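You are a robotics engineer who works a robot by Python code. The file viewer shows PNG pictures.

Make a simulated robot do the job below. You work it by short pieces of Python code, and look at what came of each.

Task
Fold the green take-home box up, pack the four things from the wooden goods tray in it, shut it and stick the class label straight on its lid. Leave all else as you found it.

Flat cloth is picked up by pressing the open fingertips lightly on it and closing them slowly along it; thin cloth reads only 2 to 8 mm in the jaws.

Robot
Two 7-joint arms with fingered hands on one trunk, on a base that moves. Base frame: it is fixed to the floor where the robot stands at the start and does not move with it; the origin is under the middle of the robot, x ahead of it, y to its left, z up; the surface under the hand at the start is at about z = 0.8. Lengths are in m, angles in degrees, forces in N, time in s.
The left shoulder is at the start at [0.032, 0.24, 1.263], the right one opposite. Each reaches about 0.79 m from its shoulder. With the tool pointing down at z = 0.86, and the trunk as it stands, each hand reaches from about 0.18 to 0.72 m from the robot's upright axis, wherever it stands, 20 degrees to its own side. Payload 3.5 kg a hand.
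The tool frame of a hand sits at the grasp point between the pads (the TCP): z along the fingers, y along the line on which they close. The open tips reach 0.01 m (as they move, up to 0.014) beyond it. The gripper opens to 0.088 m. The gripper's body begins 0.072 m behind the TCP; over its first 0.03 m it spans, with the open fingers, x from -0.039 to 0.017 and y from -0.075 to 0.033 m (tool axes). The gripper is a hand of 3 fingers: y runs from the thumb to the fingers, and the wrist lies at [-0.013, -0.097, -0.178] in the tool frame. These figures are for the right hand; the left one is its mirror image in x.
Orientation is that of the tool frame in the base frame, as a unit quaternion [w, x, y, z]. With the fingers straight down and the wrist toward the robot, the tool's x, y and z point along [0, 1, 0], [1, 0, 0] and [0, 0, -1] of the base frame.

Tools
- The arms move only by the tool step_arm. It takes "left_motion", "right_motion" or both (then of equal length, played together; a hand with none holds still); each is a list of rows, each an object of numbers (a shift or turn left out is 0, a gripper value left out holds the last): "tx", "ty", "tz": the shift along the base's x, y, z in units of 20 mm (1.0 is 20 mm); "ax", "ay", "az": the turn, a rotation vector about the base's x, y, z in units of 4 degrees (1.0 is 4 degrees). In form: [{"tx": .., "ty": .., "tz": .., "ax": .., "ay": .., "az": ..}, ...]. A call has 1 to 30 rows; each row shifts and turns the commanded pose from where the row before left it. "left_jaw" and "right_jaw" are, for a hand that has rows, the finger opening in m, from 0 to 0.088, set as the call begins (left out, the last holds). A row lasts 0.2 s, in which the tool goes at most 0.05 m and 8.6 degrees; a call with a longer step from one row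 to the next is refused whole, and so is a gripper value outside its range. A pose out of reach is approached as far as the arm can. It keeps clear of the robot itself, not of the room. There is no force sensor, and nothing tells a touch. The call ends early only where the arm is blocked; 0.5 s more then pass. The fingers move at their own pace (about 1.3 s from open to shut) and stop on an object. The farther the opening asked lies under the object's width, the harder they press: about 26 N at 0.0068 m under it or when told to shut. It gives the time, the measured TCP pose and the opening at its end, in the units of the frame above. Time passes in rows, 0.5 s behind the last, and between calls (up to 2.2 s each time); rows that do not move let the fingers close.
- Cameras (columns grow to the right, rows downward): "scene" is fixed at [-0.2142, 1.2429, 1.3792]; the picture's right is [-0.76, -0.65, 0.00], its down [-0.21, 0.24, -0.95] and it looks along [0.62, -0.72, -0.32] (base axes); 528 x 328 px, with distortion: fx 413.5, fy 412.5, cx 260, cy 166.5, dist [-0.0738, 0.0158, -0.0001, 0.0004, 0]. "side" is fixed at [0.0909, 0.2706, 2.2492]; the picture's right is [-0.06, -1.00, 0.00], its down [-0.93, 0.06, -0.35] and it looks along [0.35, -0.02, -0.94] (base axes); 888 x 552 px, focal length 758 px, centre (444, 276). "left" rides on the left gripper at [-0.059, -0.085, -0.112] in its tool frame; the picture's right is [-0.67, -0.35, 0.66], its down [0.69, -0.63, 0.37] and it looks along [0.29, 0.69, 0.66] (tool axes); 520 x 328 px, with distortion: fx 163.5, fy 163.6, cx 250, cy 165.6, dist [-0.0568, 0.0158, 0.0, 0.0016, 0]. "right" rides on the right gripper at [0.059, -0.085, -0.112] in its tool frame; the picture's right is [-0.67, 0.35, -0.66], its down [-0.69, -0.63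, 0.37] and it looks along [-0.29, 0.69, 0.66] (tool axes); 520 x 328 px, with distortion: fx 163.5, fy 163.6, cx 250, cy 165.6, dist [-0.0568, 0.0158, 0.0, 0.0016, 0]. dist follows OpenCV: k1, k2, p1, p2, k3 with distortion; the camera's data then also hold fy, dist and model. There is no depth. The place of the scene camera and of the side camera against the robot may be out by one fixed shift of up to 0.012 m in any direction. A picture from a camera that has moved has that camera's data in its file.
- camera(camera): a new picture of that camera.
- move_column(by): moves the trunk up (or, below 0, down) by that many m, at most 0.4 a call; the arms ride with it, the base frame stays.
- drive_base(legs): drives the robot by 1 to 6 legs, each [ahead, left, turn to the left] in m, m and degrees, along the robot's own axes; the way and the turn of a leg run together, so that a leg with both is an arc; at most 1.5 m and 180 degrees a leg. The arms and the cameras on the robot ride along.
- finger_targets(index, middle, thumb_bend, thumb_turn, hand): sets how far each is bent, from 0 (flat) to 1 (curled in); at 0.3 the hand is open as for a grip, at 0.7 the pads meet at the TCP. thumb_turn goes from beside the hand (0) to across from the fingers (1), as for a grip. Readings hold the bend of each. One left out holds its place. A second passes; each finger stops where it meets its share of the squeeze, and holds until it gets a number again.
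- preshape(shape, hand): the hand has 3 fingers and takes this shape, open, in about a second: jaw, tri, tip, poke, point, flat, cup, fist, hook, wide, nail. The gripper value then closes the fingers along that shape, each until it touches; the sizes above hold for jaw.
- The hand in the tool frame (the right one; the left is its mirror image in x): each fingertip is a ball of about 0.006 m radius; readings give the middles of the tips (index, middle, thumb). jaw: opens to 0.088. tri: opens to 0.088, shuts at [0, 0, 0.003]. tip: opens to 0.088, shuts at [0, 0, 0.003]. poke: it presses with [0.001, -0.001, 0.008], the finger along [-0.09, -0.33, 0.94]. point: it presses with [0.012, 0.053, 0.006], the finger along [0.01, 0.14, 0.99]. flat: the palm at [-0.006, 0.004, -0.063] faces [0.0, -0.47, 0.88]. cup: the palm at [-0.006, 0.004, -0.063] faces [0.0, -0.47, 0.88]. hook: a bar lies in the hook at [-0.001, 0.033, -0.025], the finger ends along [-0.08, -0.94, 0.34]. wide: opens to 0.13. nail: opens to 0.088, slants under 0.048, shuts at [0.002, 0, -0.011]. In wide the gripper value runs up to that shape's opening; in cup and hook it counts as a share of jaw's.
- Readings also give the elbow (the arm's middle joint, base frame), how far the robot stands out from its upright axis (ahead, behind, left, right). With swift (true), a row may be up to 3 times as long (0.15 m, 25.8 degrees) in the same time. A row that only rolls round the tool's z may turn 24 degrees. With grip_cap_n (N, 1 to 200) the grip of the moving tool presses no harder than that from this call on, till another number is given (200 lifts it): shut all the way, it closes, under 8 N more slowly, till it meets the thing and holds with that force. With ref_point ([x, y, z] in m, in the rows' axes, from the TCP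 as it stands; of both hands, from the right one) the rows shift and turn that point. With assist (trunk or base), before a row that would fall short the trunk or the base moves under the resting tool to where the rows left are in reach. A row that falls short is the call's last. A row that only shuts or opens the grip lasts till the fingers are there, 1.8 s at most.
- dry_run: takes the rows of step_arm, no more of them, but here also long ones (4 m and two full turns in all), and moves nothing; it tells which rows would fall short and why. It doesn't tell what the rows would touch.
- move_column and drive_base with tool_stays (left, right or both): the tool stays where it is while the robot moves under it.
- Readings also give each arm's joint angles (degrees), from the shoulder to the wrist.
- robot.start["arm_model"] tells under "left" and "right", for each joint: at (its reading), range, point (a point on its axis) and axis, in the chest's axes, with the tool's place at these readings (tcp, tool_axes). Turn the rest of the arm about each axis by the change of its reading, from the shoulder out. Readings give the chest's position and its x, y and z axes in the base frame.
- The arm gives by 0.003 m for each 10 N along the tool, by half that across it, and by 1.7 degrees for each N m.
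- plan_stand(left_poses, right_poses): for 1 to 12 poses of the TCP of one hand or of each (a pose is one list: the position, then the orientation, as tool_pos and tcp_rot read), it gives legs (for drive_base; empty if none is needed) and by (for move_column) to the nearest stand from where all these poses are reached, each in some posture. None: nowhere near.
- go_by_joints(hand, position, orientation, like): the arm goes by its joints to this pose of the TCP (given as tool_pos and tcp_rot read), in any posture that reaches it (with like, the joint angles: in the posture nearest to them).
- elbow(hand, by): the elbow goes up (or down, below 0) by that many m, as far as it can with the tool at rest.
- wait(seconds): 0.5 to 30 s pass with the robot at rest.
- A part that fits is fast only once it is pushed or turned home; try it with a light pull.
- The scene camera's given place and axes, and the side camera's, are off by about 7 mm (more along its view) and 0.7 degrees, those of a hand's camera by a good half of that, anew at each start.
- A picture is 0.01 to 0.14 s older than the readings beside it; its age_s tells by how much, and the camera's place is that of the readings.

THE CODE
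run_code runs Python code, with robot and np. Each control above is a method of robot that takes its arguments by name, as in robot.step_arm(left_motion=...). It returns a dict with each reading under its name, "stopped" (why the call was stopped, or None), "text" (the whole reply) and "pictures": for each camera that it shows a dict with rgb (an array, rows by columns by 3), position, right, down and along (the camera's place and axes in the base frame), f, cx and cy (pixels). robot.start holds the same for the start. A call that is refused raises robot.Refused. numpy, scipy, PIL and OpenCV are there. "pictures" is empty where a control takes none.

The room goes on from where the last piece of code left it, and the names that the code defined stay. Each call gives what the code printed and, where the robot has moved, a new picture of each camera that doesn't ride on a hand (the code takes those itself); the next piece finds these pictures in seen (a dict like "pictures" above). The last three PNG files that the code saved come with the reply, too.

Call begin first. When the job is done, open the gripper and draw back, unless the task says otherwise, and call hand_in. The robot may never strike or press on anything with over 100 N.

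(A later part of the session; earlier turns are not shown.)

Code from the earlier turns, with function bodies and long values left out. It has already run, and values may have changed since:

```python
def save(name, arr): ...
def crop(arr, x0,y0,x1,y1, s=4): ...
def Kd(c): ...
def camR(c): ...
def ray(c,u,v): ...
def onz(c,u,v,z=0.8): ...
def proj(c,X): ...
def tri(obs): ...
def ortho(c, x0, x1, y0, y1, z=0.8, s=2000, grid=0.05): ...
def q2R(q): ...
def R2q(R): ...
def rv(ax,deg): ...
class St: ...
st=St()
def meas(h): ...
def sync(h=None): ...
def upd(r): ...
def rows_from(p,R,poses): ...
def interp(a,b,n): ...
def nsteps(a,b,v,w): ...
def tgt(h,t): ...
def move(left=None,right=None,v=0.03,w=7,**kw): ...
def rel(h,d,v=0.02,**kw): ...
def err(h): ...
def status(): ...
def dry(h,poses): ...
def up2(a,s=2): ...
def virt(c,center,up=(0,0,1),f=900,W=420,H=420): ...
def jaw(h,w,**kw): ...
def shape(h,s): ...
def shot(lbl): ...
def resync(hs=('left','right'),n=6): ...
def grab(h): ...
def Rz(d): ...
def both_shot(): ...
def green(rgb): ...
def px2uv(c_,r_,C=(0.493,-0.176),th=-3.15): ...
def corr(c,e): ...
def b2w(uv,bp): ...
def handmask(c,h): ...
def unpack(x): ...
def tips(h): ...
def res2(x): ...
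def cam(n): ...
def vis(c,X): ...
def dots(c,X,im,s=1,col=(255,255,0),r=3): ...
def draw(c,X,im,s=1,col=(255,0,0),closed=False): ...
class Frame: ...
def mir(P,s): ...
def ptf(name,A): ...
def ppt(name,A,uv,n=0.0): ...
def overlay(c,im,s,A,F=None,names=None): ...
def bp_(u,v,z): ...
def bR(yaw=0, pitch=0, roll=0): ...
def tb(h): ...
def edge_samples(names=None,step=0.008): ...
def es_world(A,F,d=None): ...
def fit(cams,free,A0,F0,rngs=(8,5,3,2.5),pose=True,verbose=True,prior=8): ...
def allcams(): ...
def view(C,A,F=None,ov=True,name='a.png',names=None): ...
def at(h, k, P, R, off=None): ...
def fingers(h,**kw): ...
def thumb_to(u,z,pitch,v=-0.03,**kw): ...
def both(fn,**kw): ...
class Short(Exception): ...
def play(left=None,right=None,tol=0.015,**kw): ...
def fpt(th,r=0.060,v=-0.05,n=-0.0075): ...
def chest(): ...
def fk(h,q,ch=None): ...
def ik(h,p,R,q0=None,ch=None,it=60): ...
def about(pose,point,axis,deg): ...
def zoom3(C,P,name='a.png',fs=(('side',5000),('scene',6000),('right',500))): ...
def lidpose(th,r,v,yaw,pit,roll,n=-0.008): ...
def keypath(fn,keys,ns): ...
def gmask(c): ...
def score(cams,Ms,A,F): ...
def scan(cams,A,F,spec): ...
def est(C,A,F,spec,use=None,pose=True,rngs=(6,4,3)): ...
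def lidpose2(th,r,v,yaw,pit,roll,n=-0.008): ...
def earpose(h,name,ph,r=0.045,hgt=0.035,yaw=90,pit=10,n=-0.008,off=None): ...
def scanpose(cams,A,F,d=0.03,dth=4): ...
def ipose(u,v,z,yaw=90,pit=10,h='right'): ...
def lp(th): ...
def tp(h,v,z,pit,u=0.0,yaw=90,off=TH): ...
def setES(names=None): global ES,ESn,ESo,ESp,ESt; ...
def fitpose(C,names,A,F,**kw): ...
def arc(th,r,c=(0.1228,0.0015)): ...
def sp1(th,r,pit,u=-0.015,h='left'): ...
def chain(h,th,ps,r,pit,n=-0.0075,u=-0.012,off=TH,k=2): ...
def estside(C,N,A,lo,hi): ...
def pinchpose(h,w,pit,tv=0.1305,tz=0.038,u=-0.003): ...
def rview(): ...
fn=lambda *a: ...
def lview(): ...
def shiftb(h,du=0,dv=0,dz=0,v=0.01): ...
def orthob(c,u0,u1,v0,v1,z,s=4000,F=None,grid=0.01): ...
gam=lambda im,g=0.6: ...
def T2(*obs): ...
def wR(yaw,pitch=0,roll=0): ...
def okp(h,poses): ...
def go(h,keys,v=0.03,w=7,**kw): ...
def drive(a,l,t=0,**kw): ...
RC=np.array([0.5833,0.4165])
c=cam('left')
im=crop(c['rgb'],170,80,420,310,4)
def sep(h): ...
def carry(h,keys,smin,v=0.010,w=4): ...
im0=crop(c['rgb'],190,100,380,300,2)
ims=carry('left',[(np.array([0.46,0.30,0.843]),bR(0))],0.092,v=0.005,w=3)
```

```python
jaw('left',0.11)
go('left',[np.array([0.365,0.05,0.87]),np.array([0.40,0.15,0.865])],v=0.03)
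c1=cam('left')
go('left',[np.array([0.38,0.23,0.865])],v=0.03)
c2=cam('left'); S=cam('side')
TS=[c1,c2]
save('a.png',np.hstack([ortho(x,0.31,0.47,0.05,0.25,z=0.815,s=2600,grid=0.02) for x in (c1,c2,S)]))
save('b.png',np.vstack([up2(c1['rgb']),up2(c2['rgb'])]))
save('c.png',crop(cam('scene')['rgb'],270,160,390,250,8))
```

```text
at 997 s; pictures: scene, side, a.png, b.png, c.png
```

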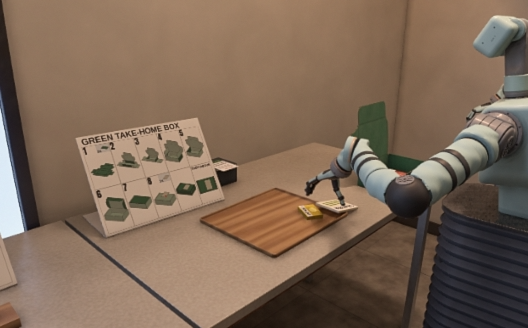

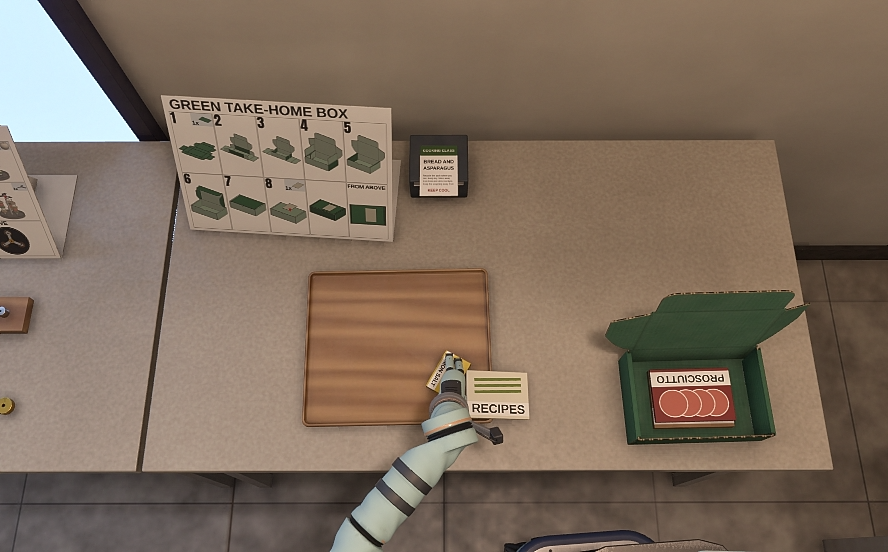

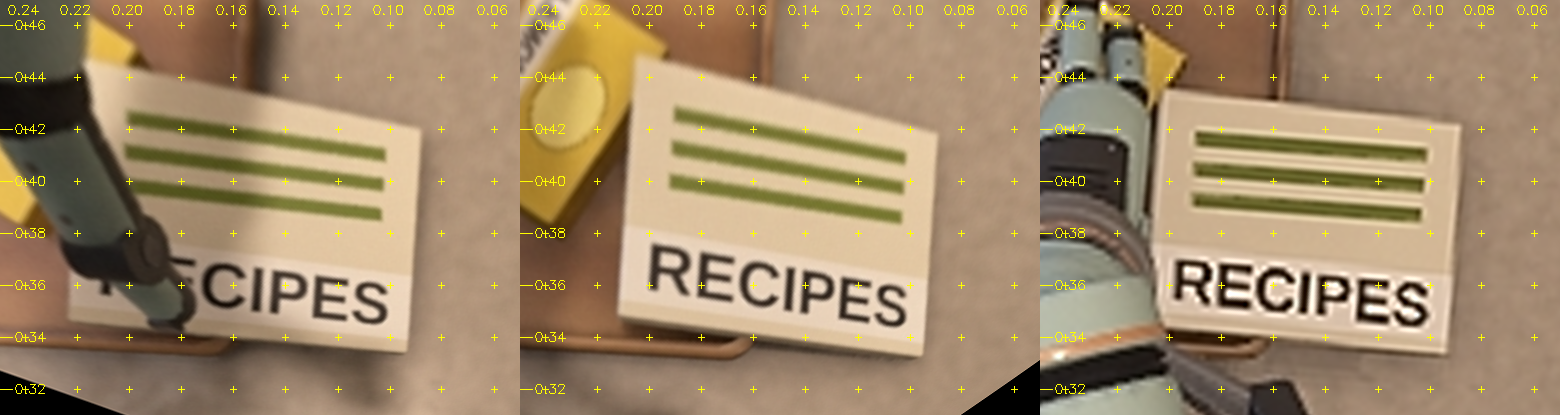

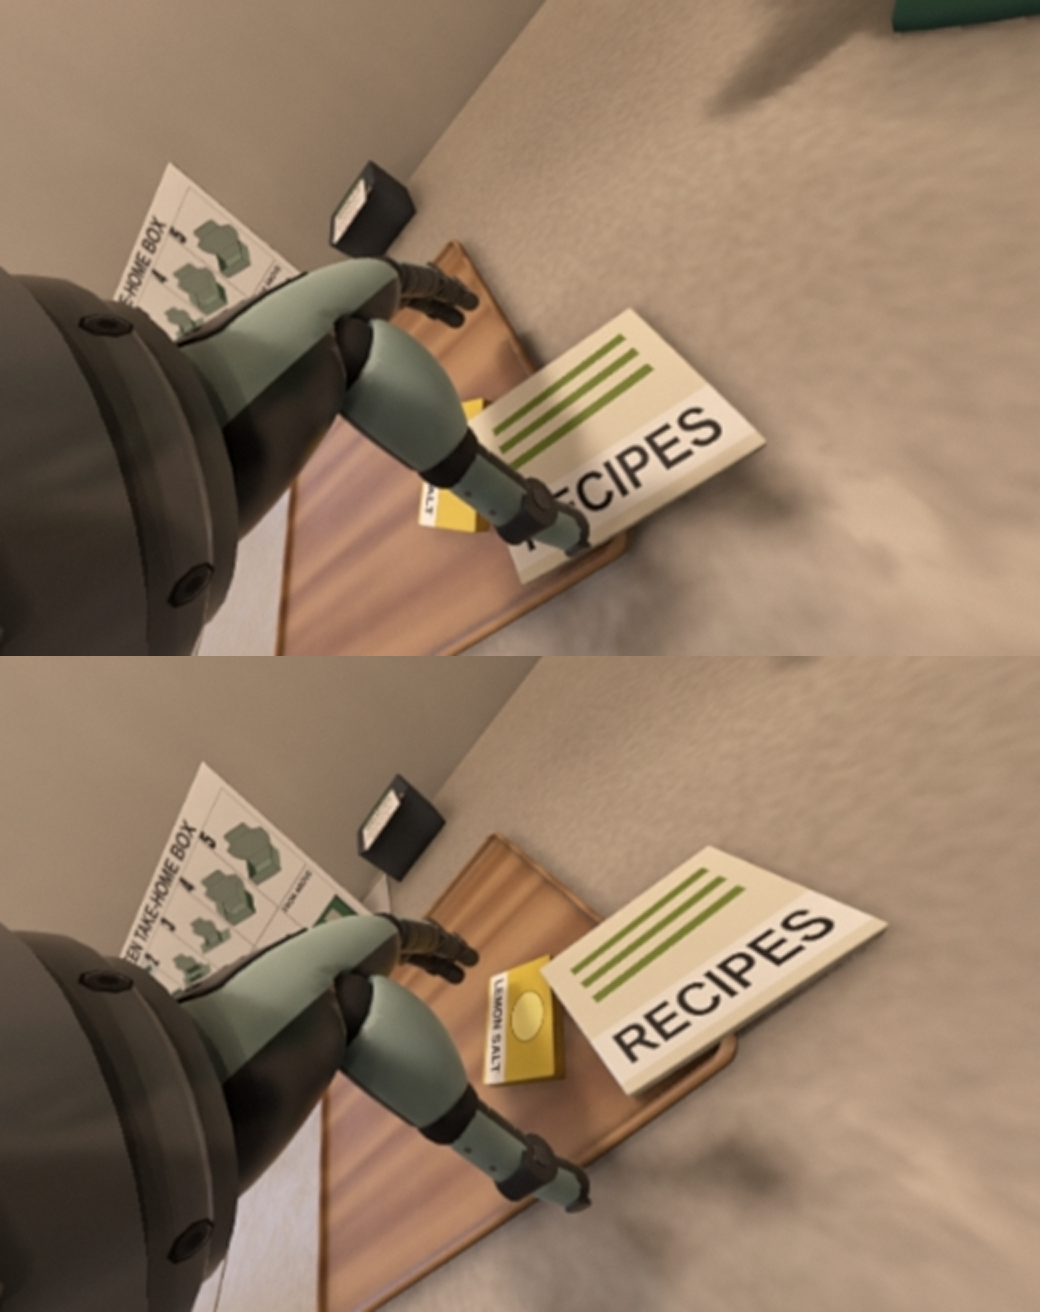

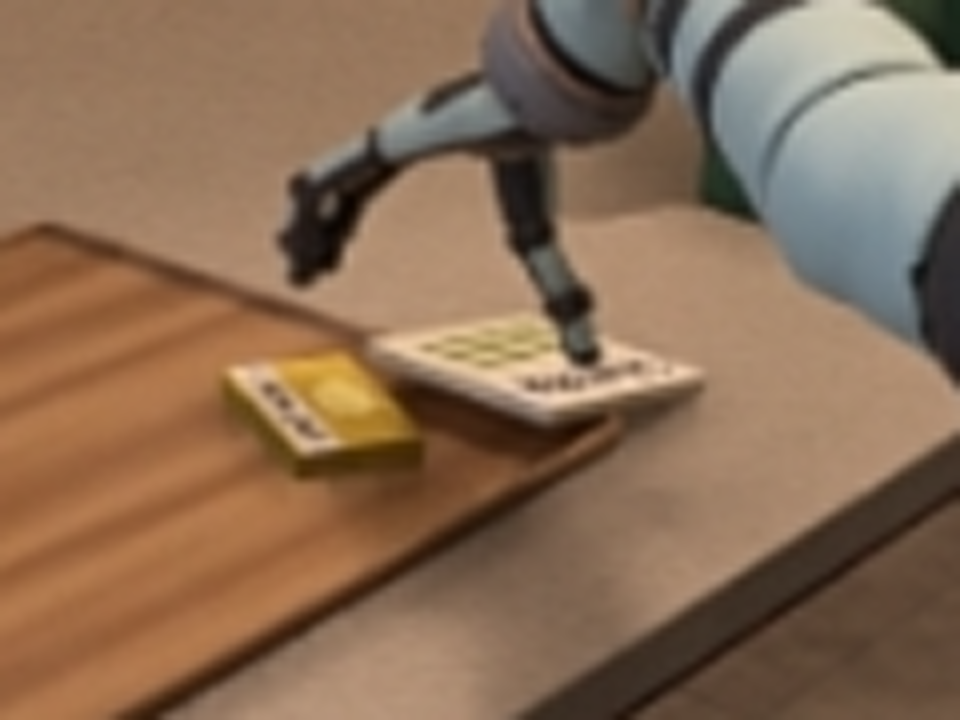

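```python
from scipy.optimize import least_squares
from scipy.spatial.transform import Rotation as Ro
def fitrect(obs,a,b,p0,yaw0=0):
    # obs: (cam, sx, sy, u2, v2) corner signs, 2x pixel
    def f(x):
        R=Ro.from_euler('zyx',x[3:6],degrees=True).as_matrix(); r=[]
        for c,sx,sy,u,v in obs:
            X=x[:3]+R@np.array([sx*a/2,sy*b/2,0]); q=np.ravel(proj(c,np.array([X])))
            r+=[q[0]-((u+.5)/2-.5),q[1]-((v+.5)/2-.5)]
        return r
    s=least_squares(f,np.r_[p0,yaw0,0,0],x_scale=[.001]*3+[1]*3)
    print(np.round(s.x,4),np.round(s.fun,1)); return s.x[:3],Ro.from_euler('zyx',s.x[3:6],degrees=True).as_matrix()
pc,Rc=fitrect([(c1,1,-1,629,307),(c1,-1,-1,765,441),(c1,-1,1,521,581),(c2,1,-1,708,189),(c2,-1,-1,887,268),(c2,-1,1,627,434),(c2,1,1,540,311)],0.09,0.12,[0.385,0.15,0.82])
for sx in (1,-1):
  for sy in (1,0,-1): print(sx,sy,np.round(pc+Rc@np.array([sx*.045,sy*.06,0]),4))
```

```text
[ 0.3847  0.1472  0.8198 -4.1723 -0.3693 12.2773] [ 1.7 -0.8  2.1 -1.   0.4 -0.2 -0.6  0.5 -0.9 -0.  -1.6  1.3 -1.2  0.4]
1 1 [0.4339 0.2024 0.8322]
1 0 [0.4295 0.144  0.8194]
1 -1 [0.4252 0.0855 0.8067]
-1 1 [0.3441 0.2089 0.833 ]
-1 0 [0.3398 0.1505 0.8202]
-1 -1 [0.3354 0.092  0.8075]
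at 997 s; pictures: none, as the robot has not moved
```

```python
RDn=np.array([[0,1,0],[1,0,0],[0,0,-1.]]).T
Rg=Rc@RDn
Pg=pc+Rc@np.array([0,-0.006,-0.0045+0.0015])+[0,0,0.0012]
jaw('left',0.102)
go('left',[(Pg+Rc@[0,0,0.035],Rg),Pg+Rc@[0,0,0.012]],v=0.015)
go('left',[Pg],v=0.004)
loc=lambda:np.round((tips('left')-pc)@Rc*1000,1)
print(err('left'),loc())
c=cam('left'); im=up2(c['rgb']); dots(c,tips('left'),im,s=2); save('a.png',im)
```

```text
(array([-1.7,  0.5, -0. ]), array([ 0.2, -0.3,  0. ])) [[ 54.9  -9.7   0.6]
 [ 55.    3.8  -1.9]
 [-59.7  -5.9  -0.9]]
at 1002 s; pictures: scene, side, a.png
```

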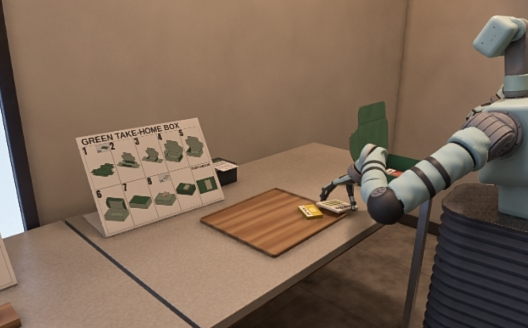

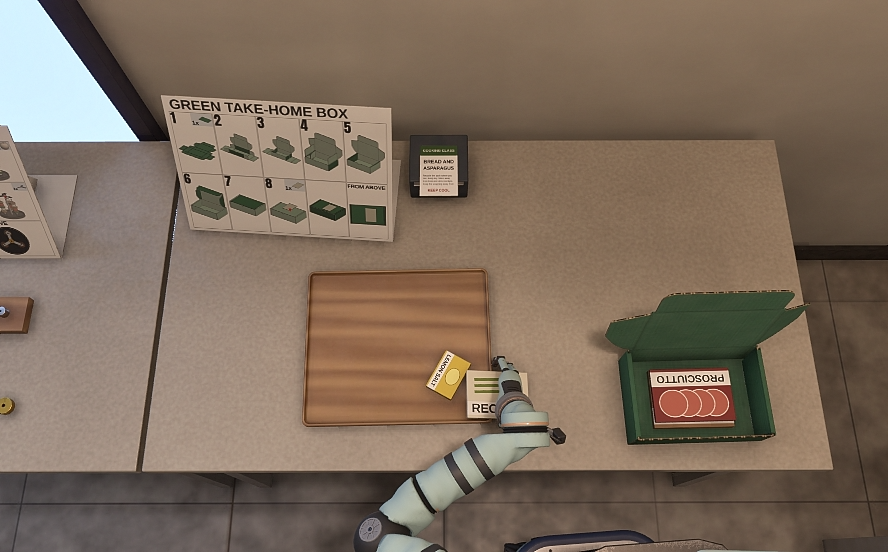

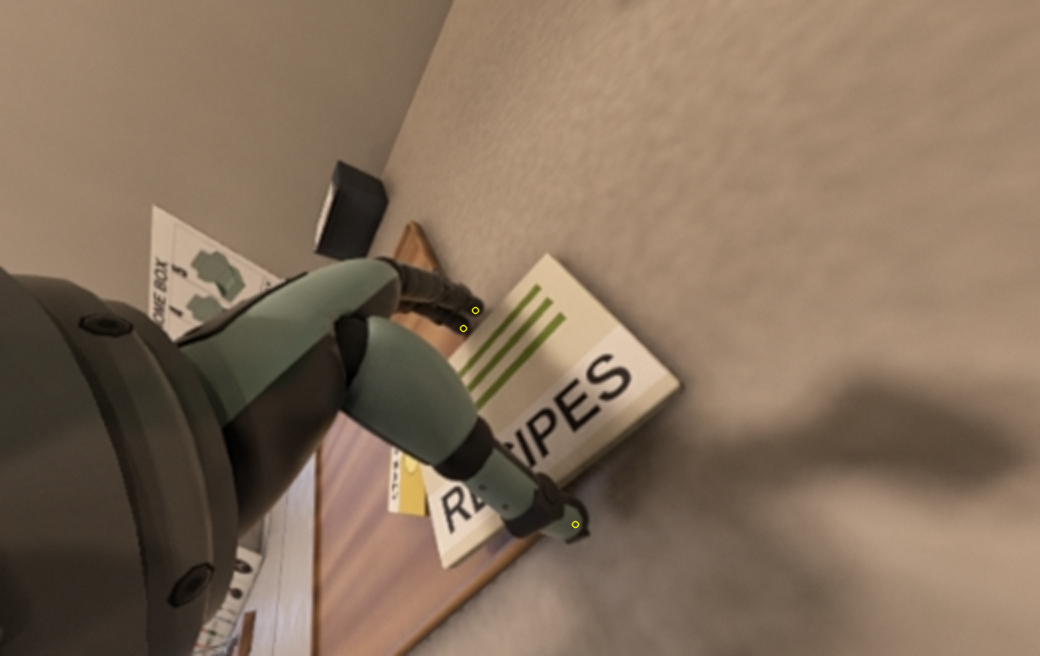

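```python
pc2,Rc2=fitrect([(c,1,-1,549,254),(c,-1,-1,680,382),(c,-1,1,443,565),(c2,1,1,540,311)],0.09,0.12,pc,-4)
print(np.round((tips('left')-pc2)@Rc2*1000,1))
Pg2=Pg+Rc@np.array([0.0015,-0.001,-0.0025])
go('left',[Pg2],v=0.003)
jaw('left',0.07,grip_cap_n=6)
upd(robot.wait(seconds=0.5))
print(err('left'),loc(),sep('left'),st.last['left_opening'])
c=cam('left'); im=up2(c['rgb']); dots(c,tips('left'),im,s=2); save('a.png',im)
```

```text
[ 0.3858  0.1475  0.8171 -3.8742 -0.5742 13.117 ] [ 0.5 -0.6  0.1  0.  -0.1 -0.1 -0.9  0.8]
[[ 53.7  -9.7   3.3]
 [ 53.8   3.8   0.6]
 [-60.9  -5.3   2.1]]
(array([ 0.2, -0.1,  1.8]), array([ 0.1, -0.2, -0. ])) [[ 52.9 -11.5  -4. ]
 [ 52.2   2.2  -4.5]
 [-49.2  -6.1  -2.5]] 0.1018 0.0865
at 1005 s; pictures: scene, side, a.png
```

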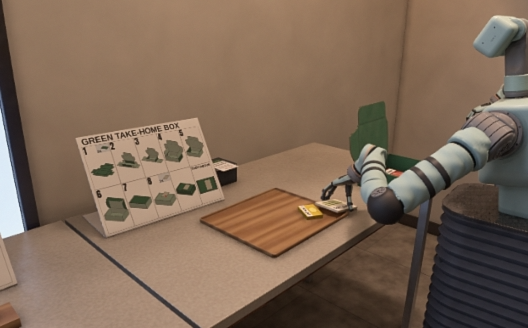

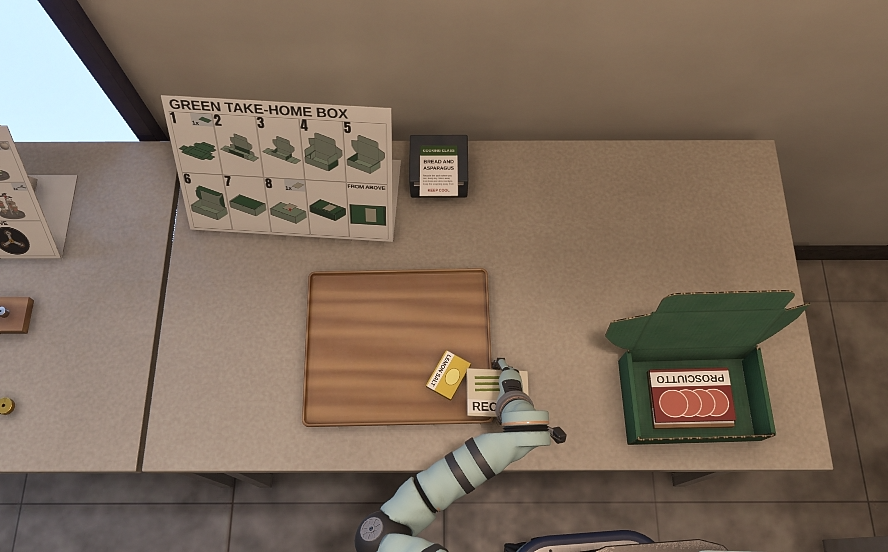

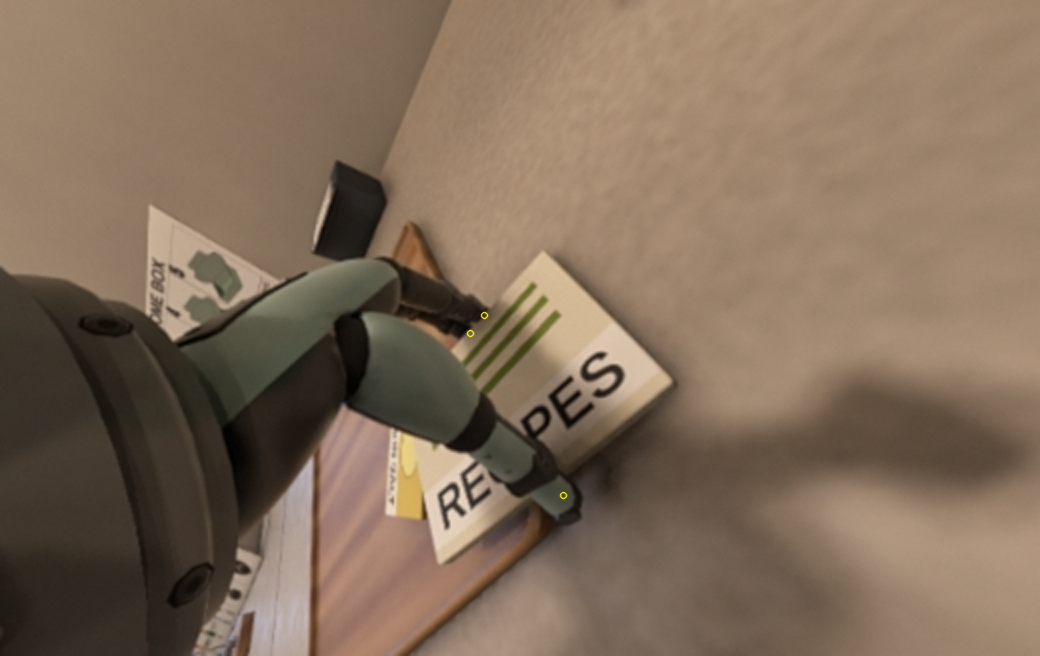

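```python
jaw('left',0.100)
Pg3=Pg2+Rc@np.array([0.0015,-0.0015,-0.0045])
go('left',[Pg3],v=0.003)
loc2=lambda:np.round((tips('left')-pc2)@Rc2*1000,1)
print(err('left'),loc2())
jaw('left',0.07,grip_cap_n=6)
upd(robot.wait(seconds=0.5))
print(err('left'),loc2(),sep('left'),st.last['left_opening'])
c=cam('left'); im0=crop(c['rgb'],190,100,380,300,2)
ims=carry('left',[Pg3+[0,0,0.018],(Pg3+[0,-0.01,0.026],bR(0))],0.092,v=0.004,w=3)
save('b.png',np.hstack([im0]+ims))
save('c.png',crop(cam('scene')['rgb'],270,150,390,240,8))
```

```text
(array([-0.3,  0.5,  0.4]), array([ 0.1, -0.2, -0.1])) [[ 55.8 -13.1  -4.9]
 [ 57.6   1.7  -5.5]
 [-53.6  -8.1  -4.1]]
(array([-0.2, -0.4,  0.4]), array([-0. , -0.3,  0. ])) [[ 53.7 -14.1  -6.4]
 [ 50.    0.8  -9.8]
 [-51.4  -9.3  -5.9]] 0.1033 0.0886
[0.387 0.141 0.827] 0.0882 0.1022
[0.387 0.131 0.835] 0.0779 0.0816
Traceback (most recent call last):
  File "code139", line 10, in <module>
    ims=carry('left',[Pg3+[0,0,0.018],(Pg3+[0,-0.01,0.026],bR(0))],0.092,v=0.004,w=3)
  File "code133", line 9, in carry
    if sep(h)<smin: save('b.png',np.hstack(ims)); raise RuntimeError('lost')
                                                  ^^^^^^^^^^^^^^^^^^^^^^^^^^
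RuntimeError: lost
at 1011 s; pictures: scene, side, b.png
```

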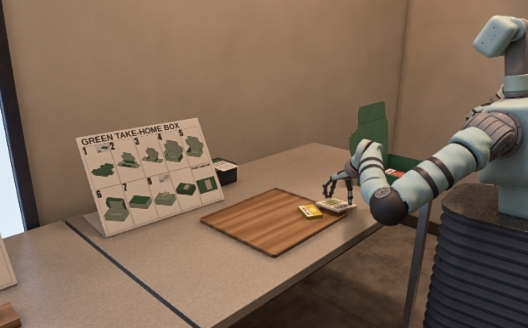

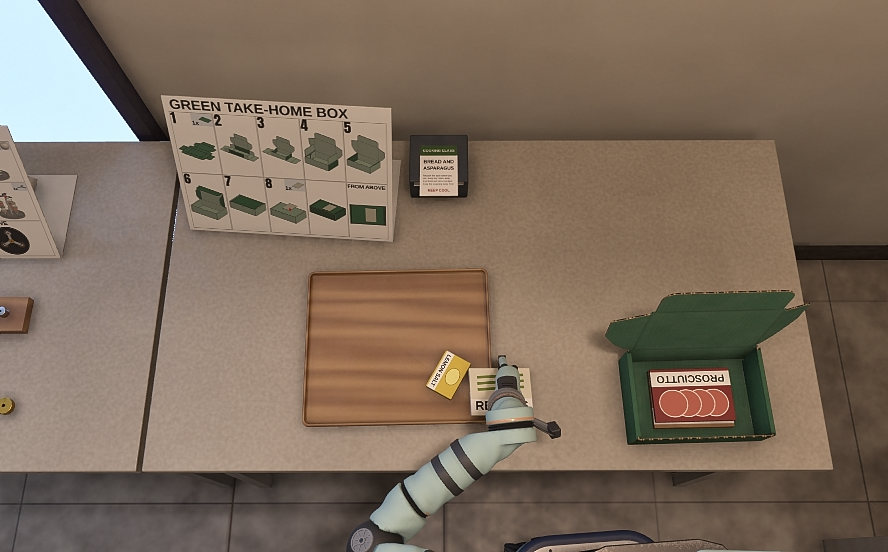

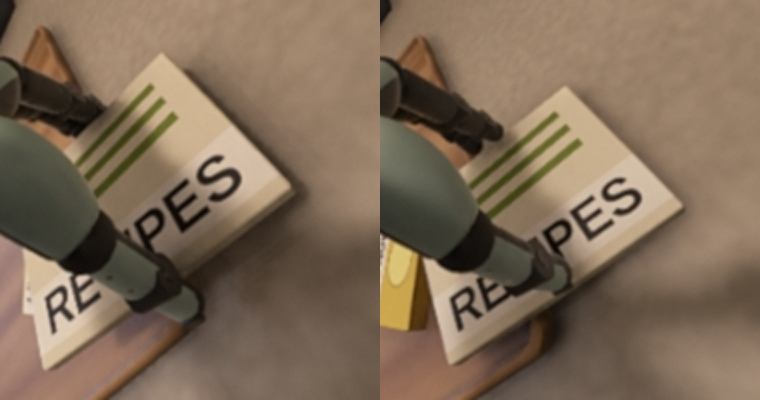

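```python
jaw('left',0.104)
go('left',[np.array([0.39,0.15,0.845])],v=0.01)
c1=cam('left')
go('left',[np.array([0.38,0.21,0.85])],v=0.02)
c2=cam('left')
save('b.png',np.vstack([up2(c1['rgb']),up2(c2['rgb'])]))
```

```text
at 1019 s; pictures: scene, side, b.png
```

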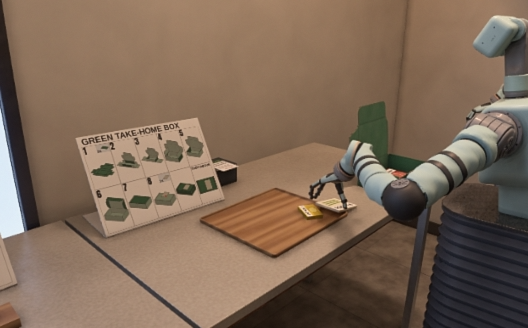

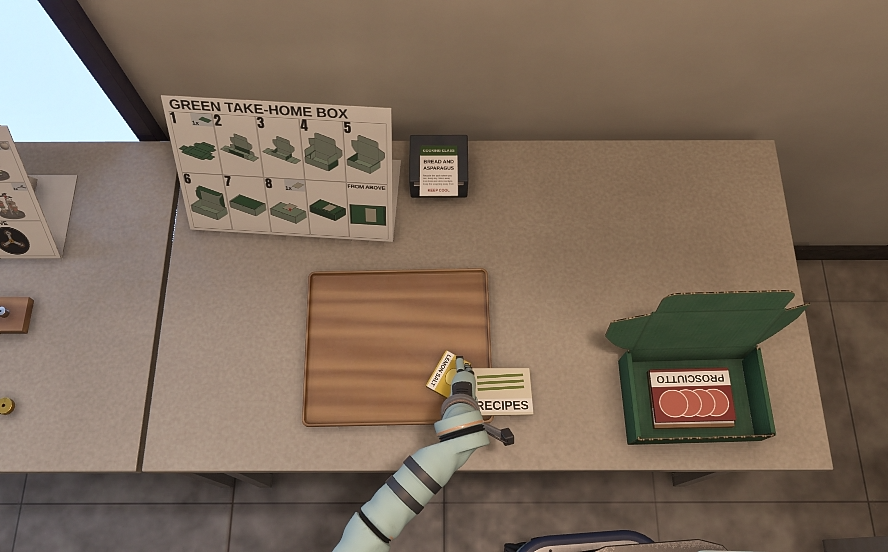

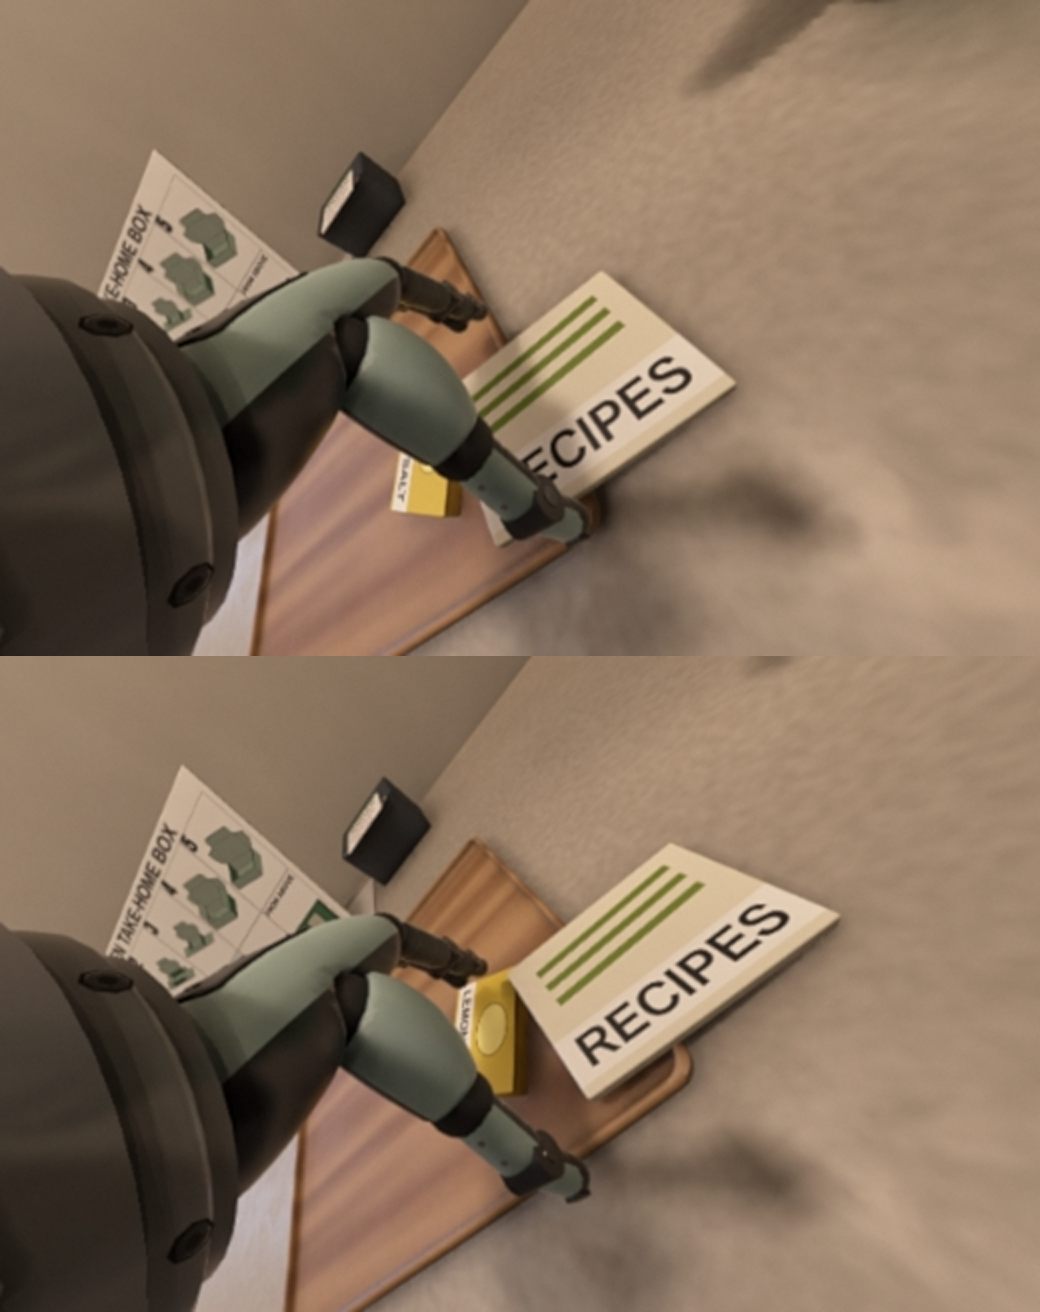

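```python
pc,Rc=fitrect([(c1,1,-1,602,270),(c1,-1,-1,735,382),(c1,-1,1,496,542),(c2,1,-1,670,187),(c2,-1,-1,839,259),(c2,-1,1,586,438),(c2,1,1,507,315)],0.09,0.12,[0.385,0.14,0.82])
Rg=Rc@RDn
Pg=pc+Rc@np.array([0.001,-0.002,-0.004])
go('left',[(Pg+Rc@[0,0,0.035],Rg),Pg+Rc@[0,0,0.012]],v=0.015)
go('left',[Pg],v=0.004)
print(err('left'),loc(),sep('left'))
c=cam('left'); im=up2(c['rgb']); dots(c,tips('left'),im,s=2); save('a.png',im)
```

```text
[ 0.3921  0.1408  0.8173 -2.114  -0.4015 11.0962] [ 0.5 -0.4  0.2 -0.4 -0.4  0.2  0.2  0.  -0.5  0.1  0.1  0.3  0.   0.1]
(array([-1.2,  0.2,  0.8]), array([ 0.1, -0.1,  0.1])) [[ 53.5  -6.5  -2.6]
 [ 57.6   8.2  -1.8]
 [-58.1  -0.6  -0.1]] 0.1137
at 1022 s; pictures: scene, side, a.png
```

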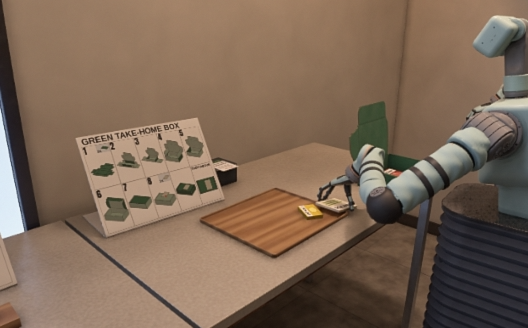

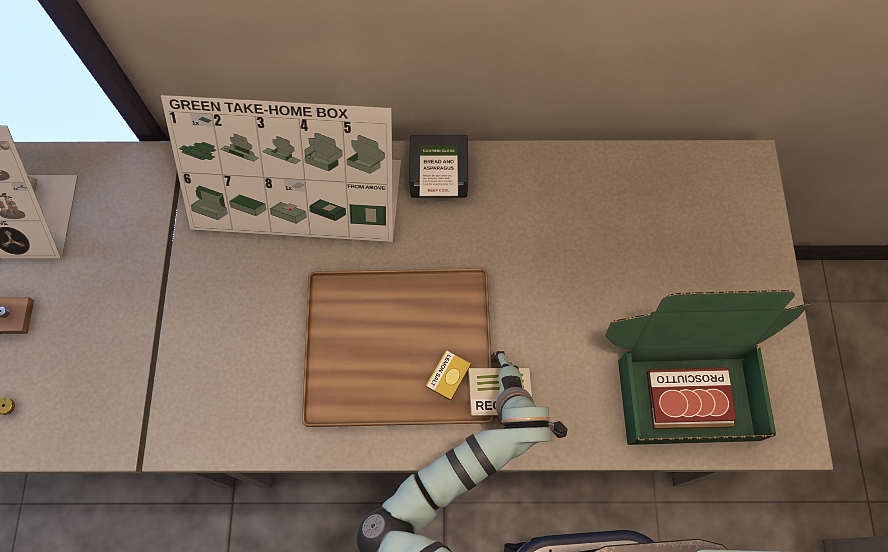

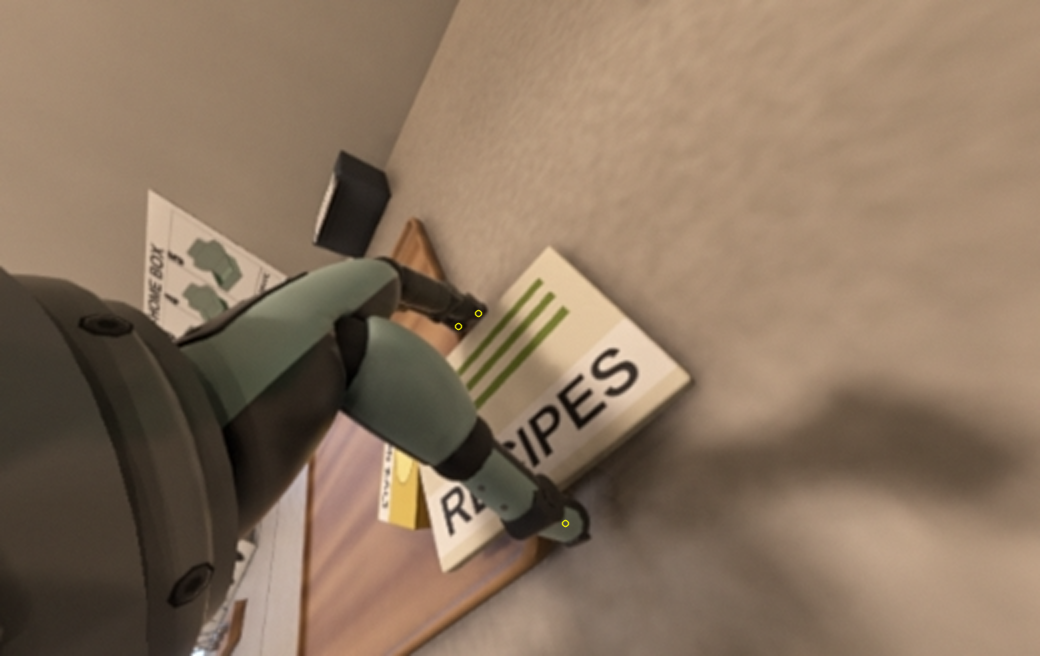

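```python
Rg2=Ro.from_rotvec(Rc@np.array([0,-1.2,0]),degrees=True).as_matrix()@Rg
Pg2=Pg+Rc@np.array([0.001,-0.0015,-0.001])
go('left',[(Pg2,Rg2)],v=0.003)
jaw('left',0.07,grip_cap_n=11)
print(err('left'),loc(),sep('left'),st.last['left_opening'])
c=cam('left'); im0=crop(c['rgb'],190,100,380,300,2)
ims=carry('left',[Pg2+[0,0,0.008]],0.092,v=0.003,w=3)
upd(robot.wait(seconds=2)); ims.append(crop(cam('left')['rgb'],190,100,380,300,2)); print(sep('left'),st.last['left_fingertips'])
save('b.png',np.hstack([im0]+ims))
save('c.png',crop(cam('scene')['rgb'],270,150,390,240,8))
```

```text
(array([-1.6, -0. ,  1.6]), array([-0.2,  0.2,  0.2])) [[ 47.8  -8.   -6.1]
 [ 49.5   6.3  -5.4]
 [-53.6  -2.9  -3.7]] 0.1023 0.0877
[0.394 0.138 0.82 ] 0.0812 0.1008
0.1003 [[-0.0041, 0.0475, 0.0017], [0.0085, 0.048, 0.0024], [-0.0004, -0.0525, 0.0009]]
at 1027 s; pictures: scene, side, b.png, c.png
```

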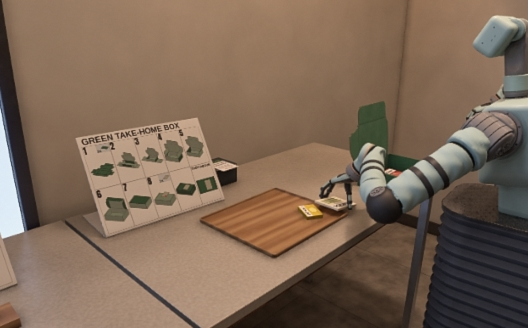

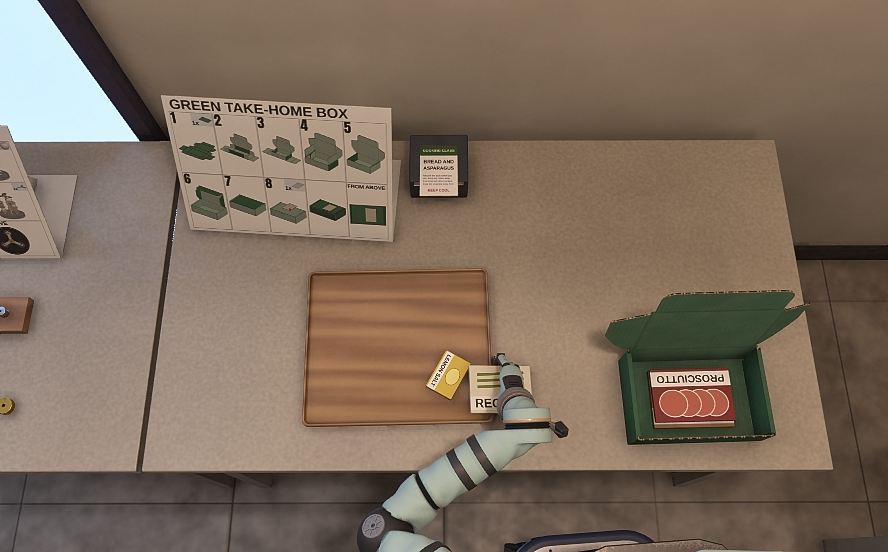

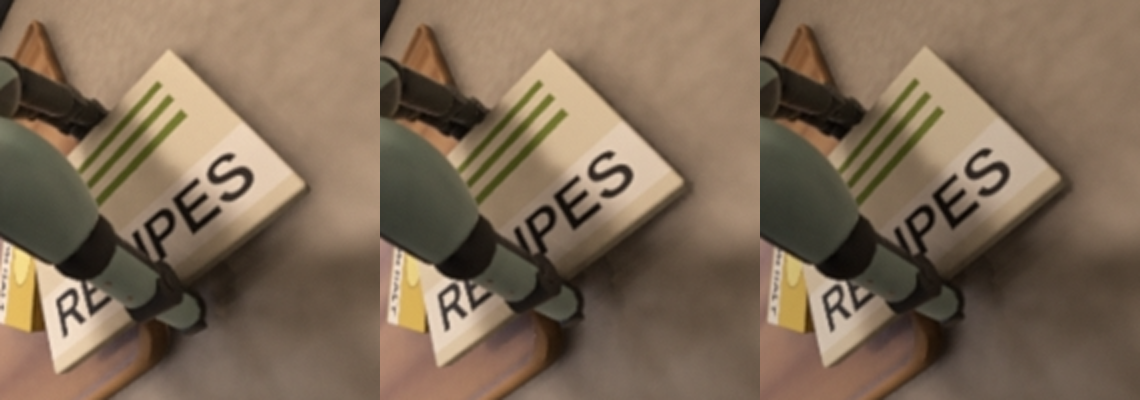

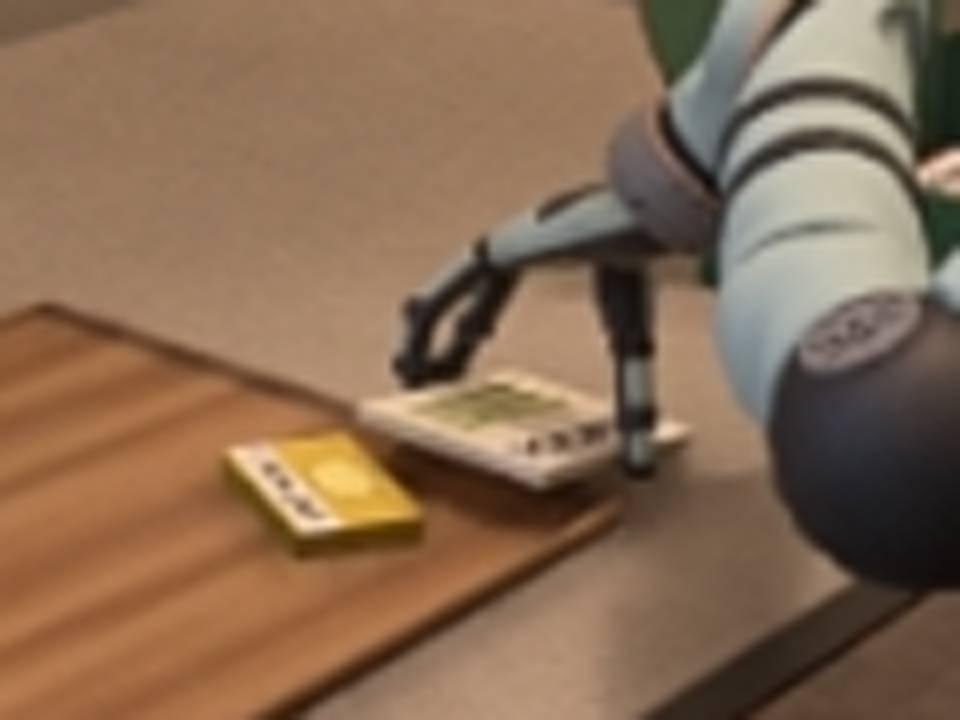

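```python
ims=[]
for i in range(4):
    upd(robot.wait(seconds=1.5)); c=cam('left'); ims.append(crop(c['rgb'],190,100,380,300,2)); print(sep('left'),st.last['left_fingertips'],st.last['left_bend'])
    if sep('left')<0.092: break
save('b.png',np.hstack(ims))
```

```text
0.1004 [[-0.0054, 0.0486, 0.0034], [0.0085, 0.0467, 0.0032], [0.0015, -0.0528, -0.0007]] [0.31, 0.32, 0.34, 0.97]
0.1008 [[-0.0036, 0.0483, 0.0024], [0.0091, 0.0488, 0.003], [-0.0011, -0.0522, 0.0015]] [0.32, 0.32, 0.35, 0.97]
0.0992 [[-0.0055, 0.0477, 0.0028], [0.0092, 0.0473, 0.0032], [0.0011, -0.0517, 0.0002]] [0.31, 0.32, 0.35, 0.97]
0.1003 [[-0.0055, 0.0477, 0.0028], [0.009, 0.047, 0.0028], [-0.0018, -0.0529, 0.0016]] [0.31, 0.32, 0.36, 0.97]
at 1033 s; pictures: scene, side, b.png
```

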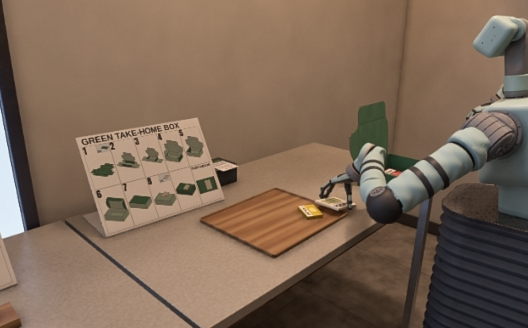

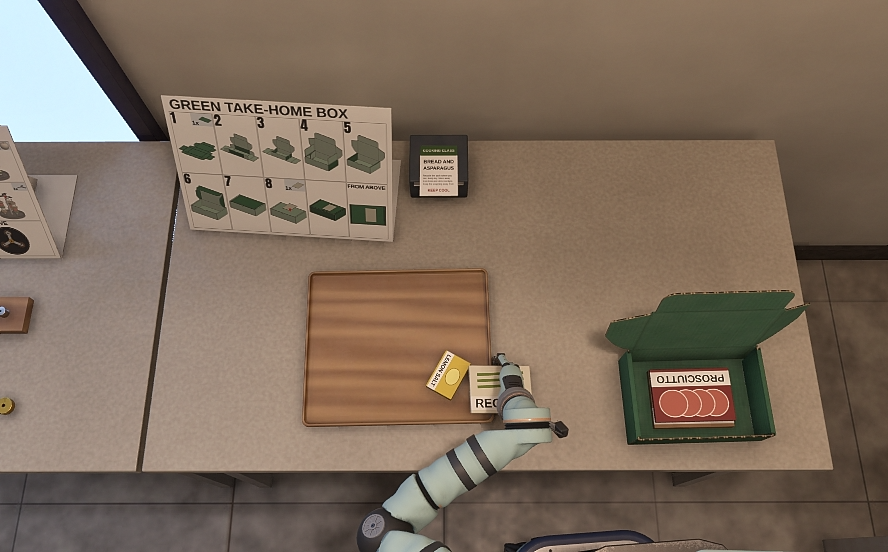

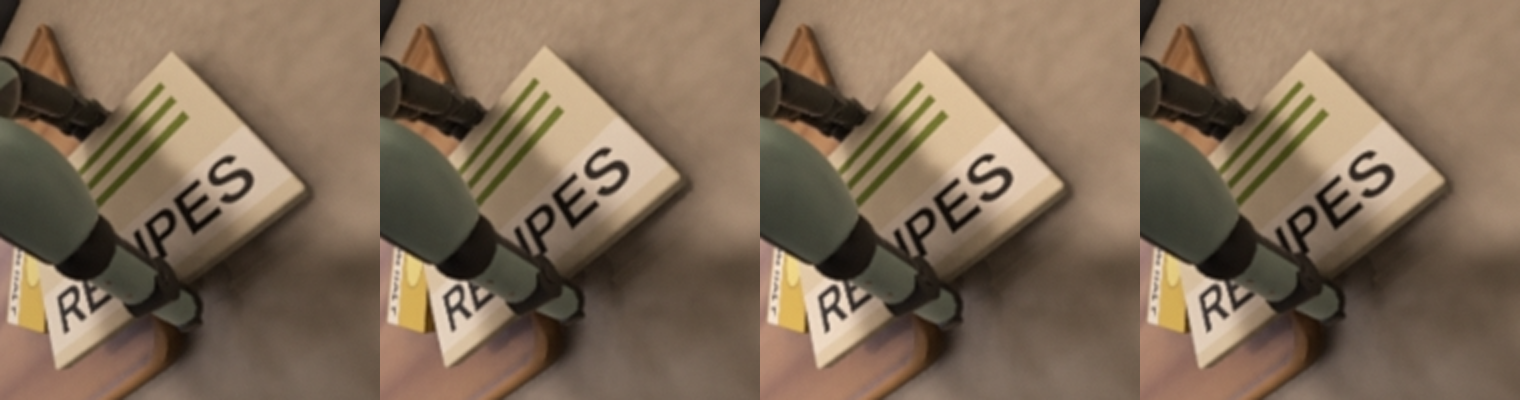

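```python
go('left',[Pg2+[0,0,0.001]],v=0.003)
jaw('left',0.100)
go('left',[Pg2],v=0.003)
print(loc())
jaw('left',0.084,grip_cap_n=200)
print(err('left'),loc(),sep('left'),st.last['left_opening'])
go('left',[Pg2+[0,0,0.009]],v=0.003)
ims=[]
for i in range(4):
    c=cam('left'); ims.append(crop(c['rgb'],190,100,380,300,2)); print(sep('left'),st.last['left_opening'],st.last['left_fingertips'],st.last['left_bend'])
    if sep('left')<0.092: break
    upd(robot.wait(seconds=0.7))
save('b.png',np.hstack(ims))
```

```text
[[ 58.1  -7.6  -1.2]
 [ 57.8   7.5  -3. ]
 [-55.5  -3.   -3.9]]
(array([-1.2, -0.2,  0.7]), array([ 0. , -0. ,  0.2])) [[ 51.2  -8.3  -5.3]
 [ 49.4   5.8  -5.9]
 [-49.1  -3.7  -6.2]] 0.0994 0.0819
0.0969 0.0826 [[-0.0052, 0.0481, 0.0018], [0.0091, 0.0499, 0.0026], [0.0005, -0.0479, 0.0013]] [0.3, 0.3, 0.35, 0.97]
0.1014 0.0918 [[-0.0052, 0.0481, 0.0018], [0.0093, 0.0505, 0.0024], [0.0005, -0.0521, 0.0013]] [0.31, 0.3, 0.35, 0.97]
0.0893 0.0797 [[-0.0037, 0.0429, 0.0041], [0.0101, 0.0492, 0.0035], [0.0004, -0.0433, 0.003]] [0.36, 0.31, 0.34, 0.98]
at 1039 s; pictures: scene, side, b.png
```

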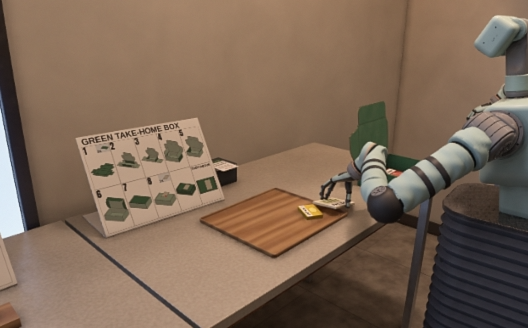

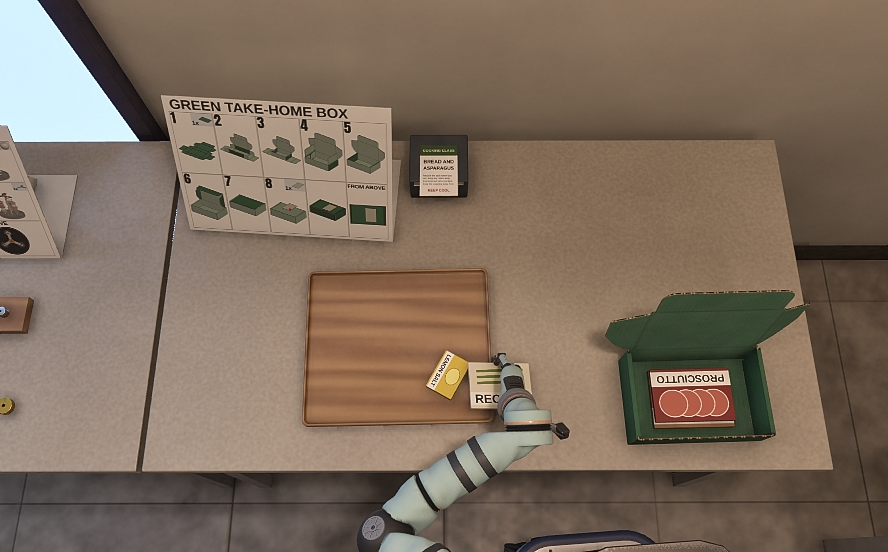

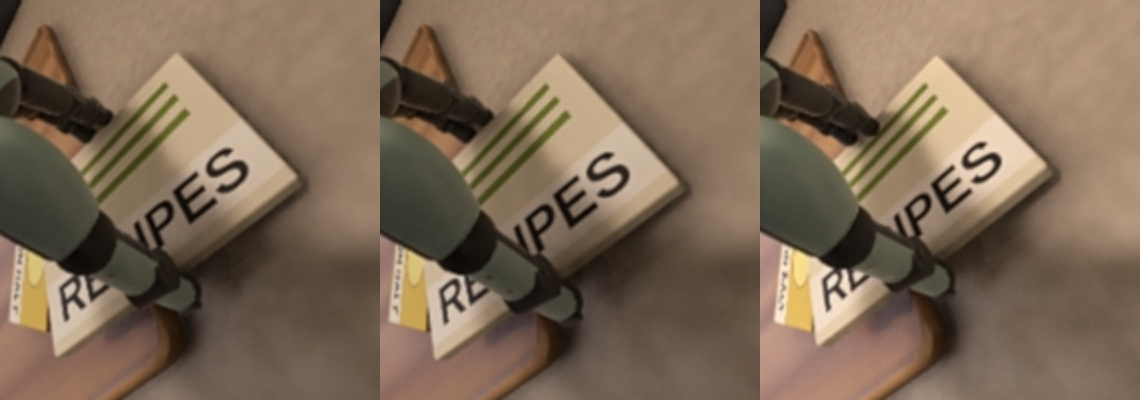

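```python
go('left',[Pg2+[0,0,0.016]],v=0.004)
jaw('left',0.104)
go('left',[(np.array([0.39,0.15,0.845]),bR(0))],v=0.01)
c1=cam('left')
go('left',[np.array([0.385,0.20,0.85])],v=0.02)
c2=cam('left')
save('b.png',np.vstack([up2(c1['rgb']),up2(c2['rgb'])]))
```

```text
at 1044 s; pictures: scene, side, b.png
```

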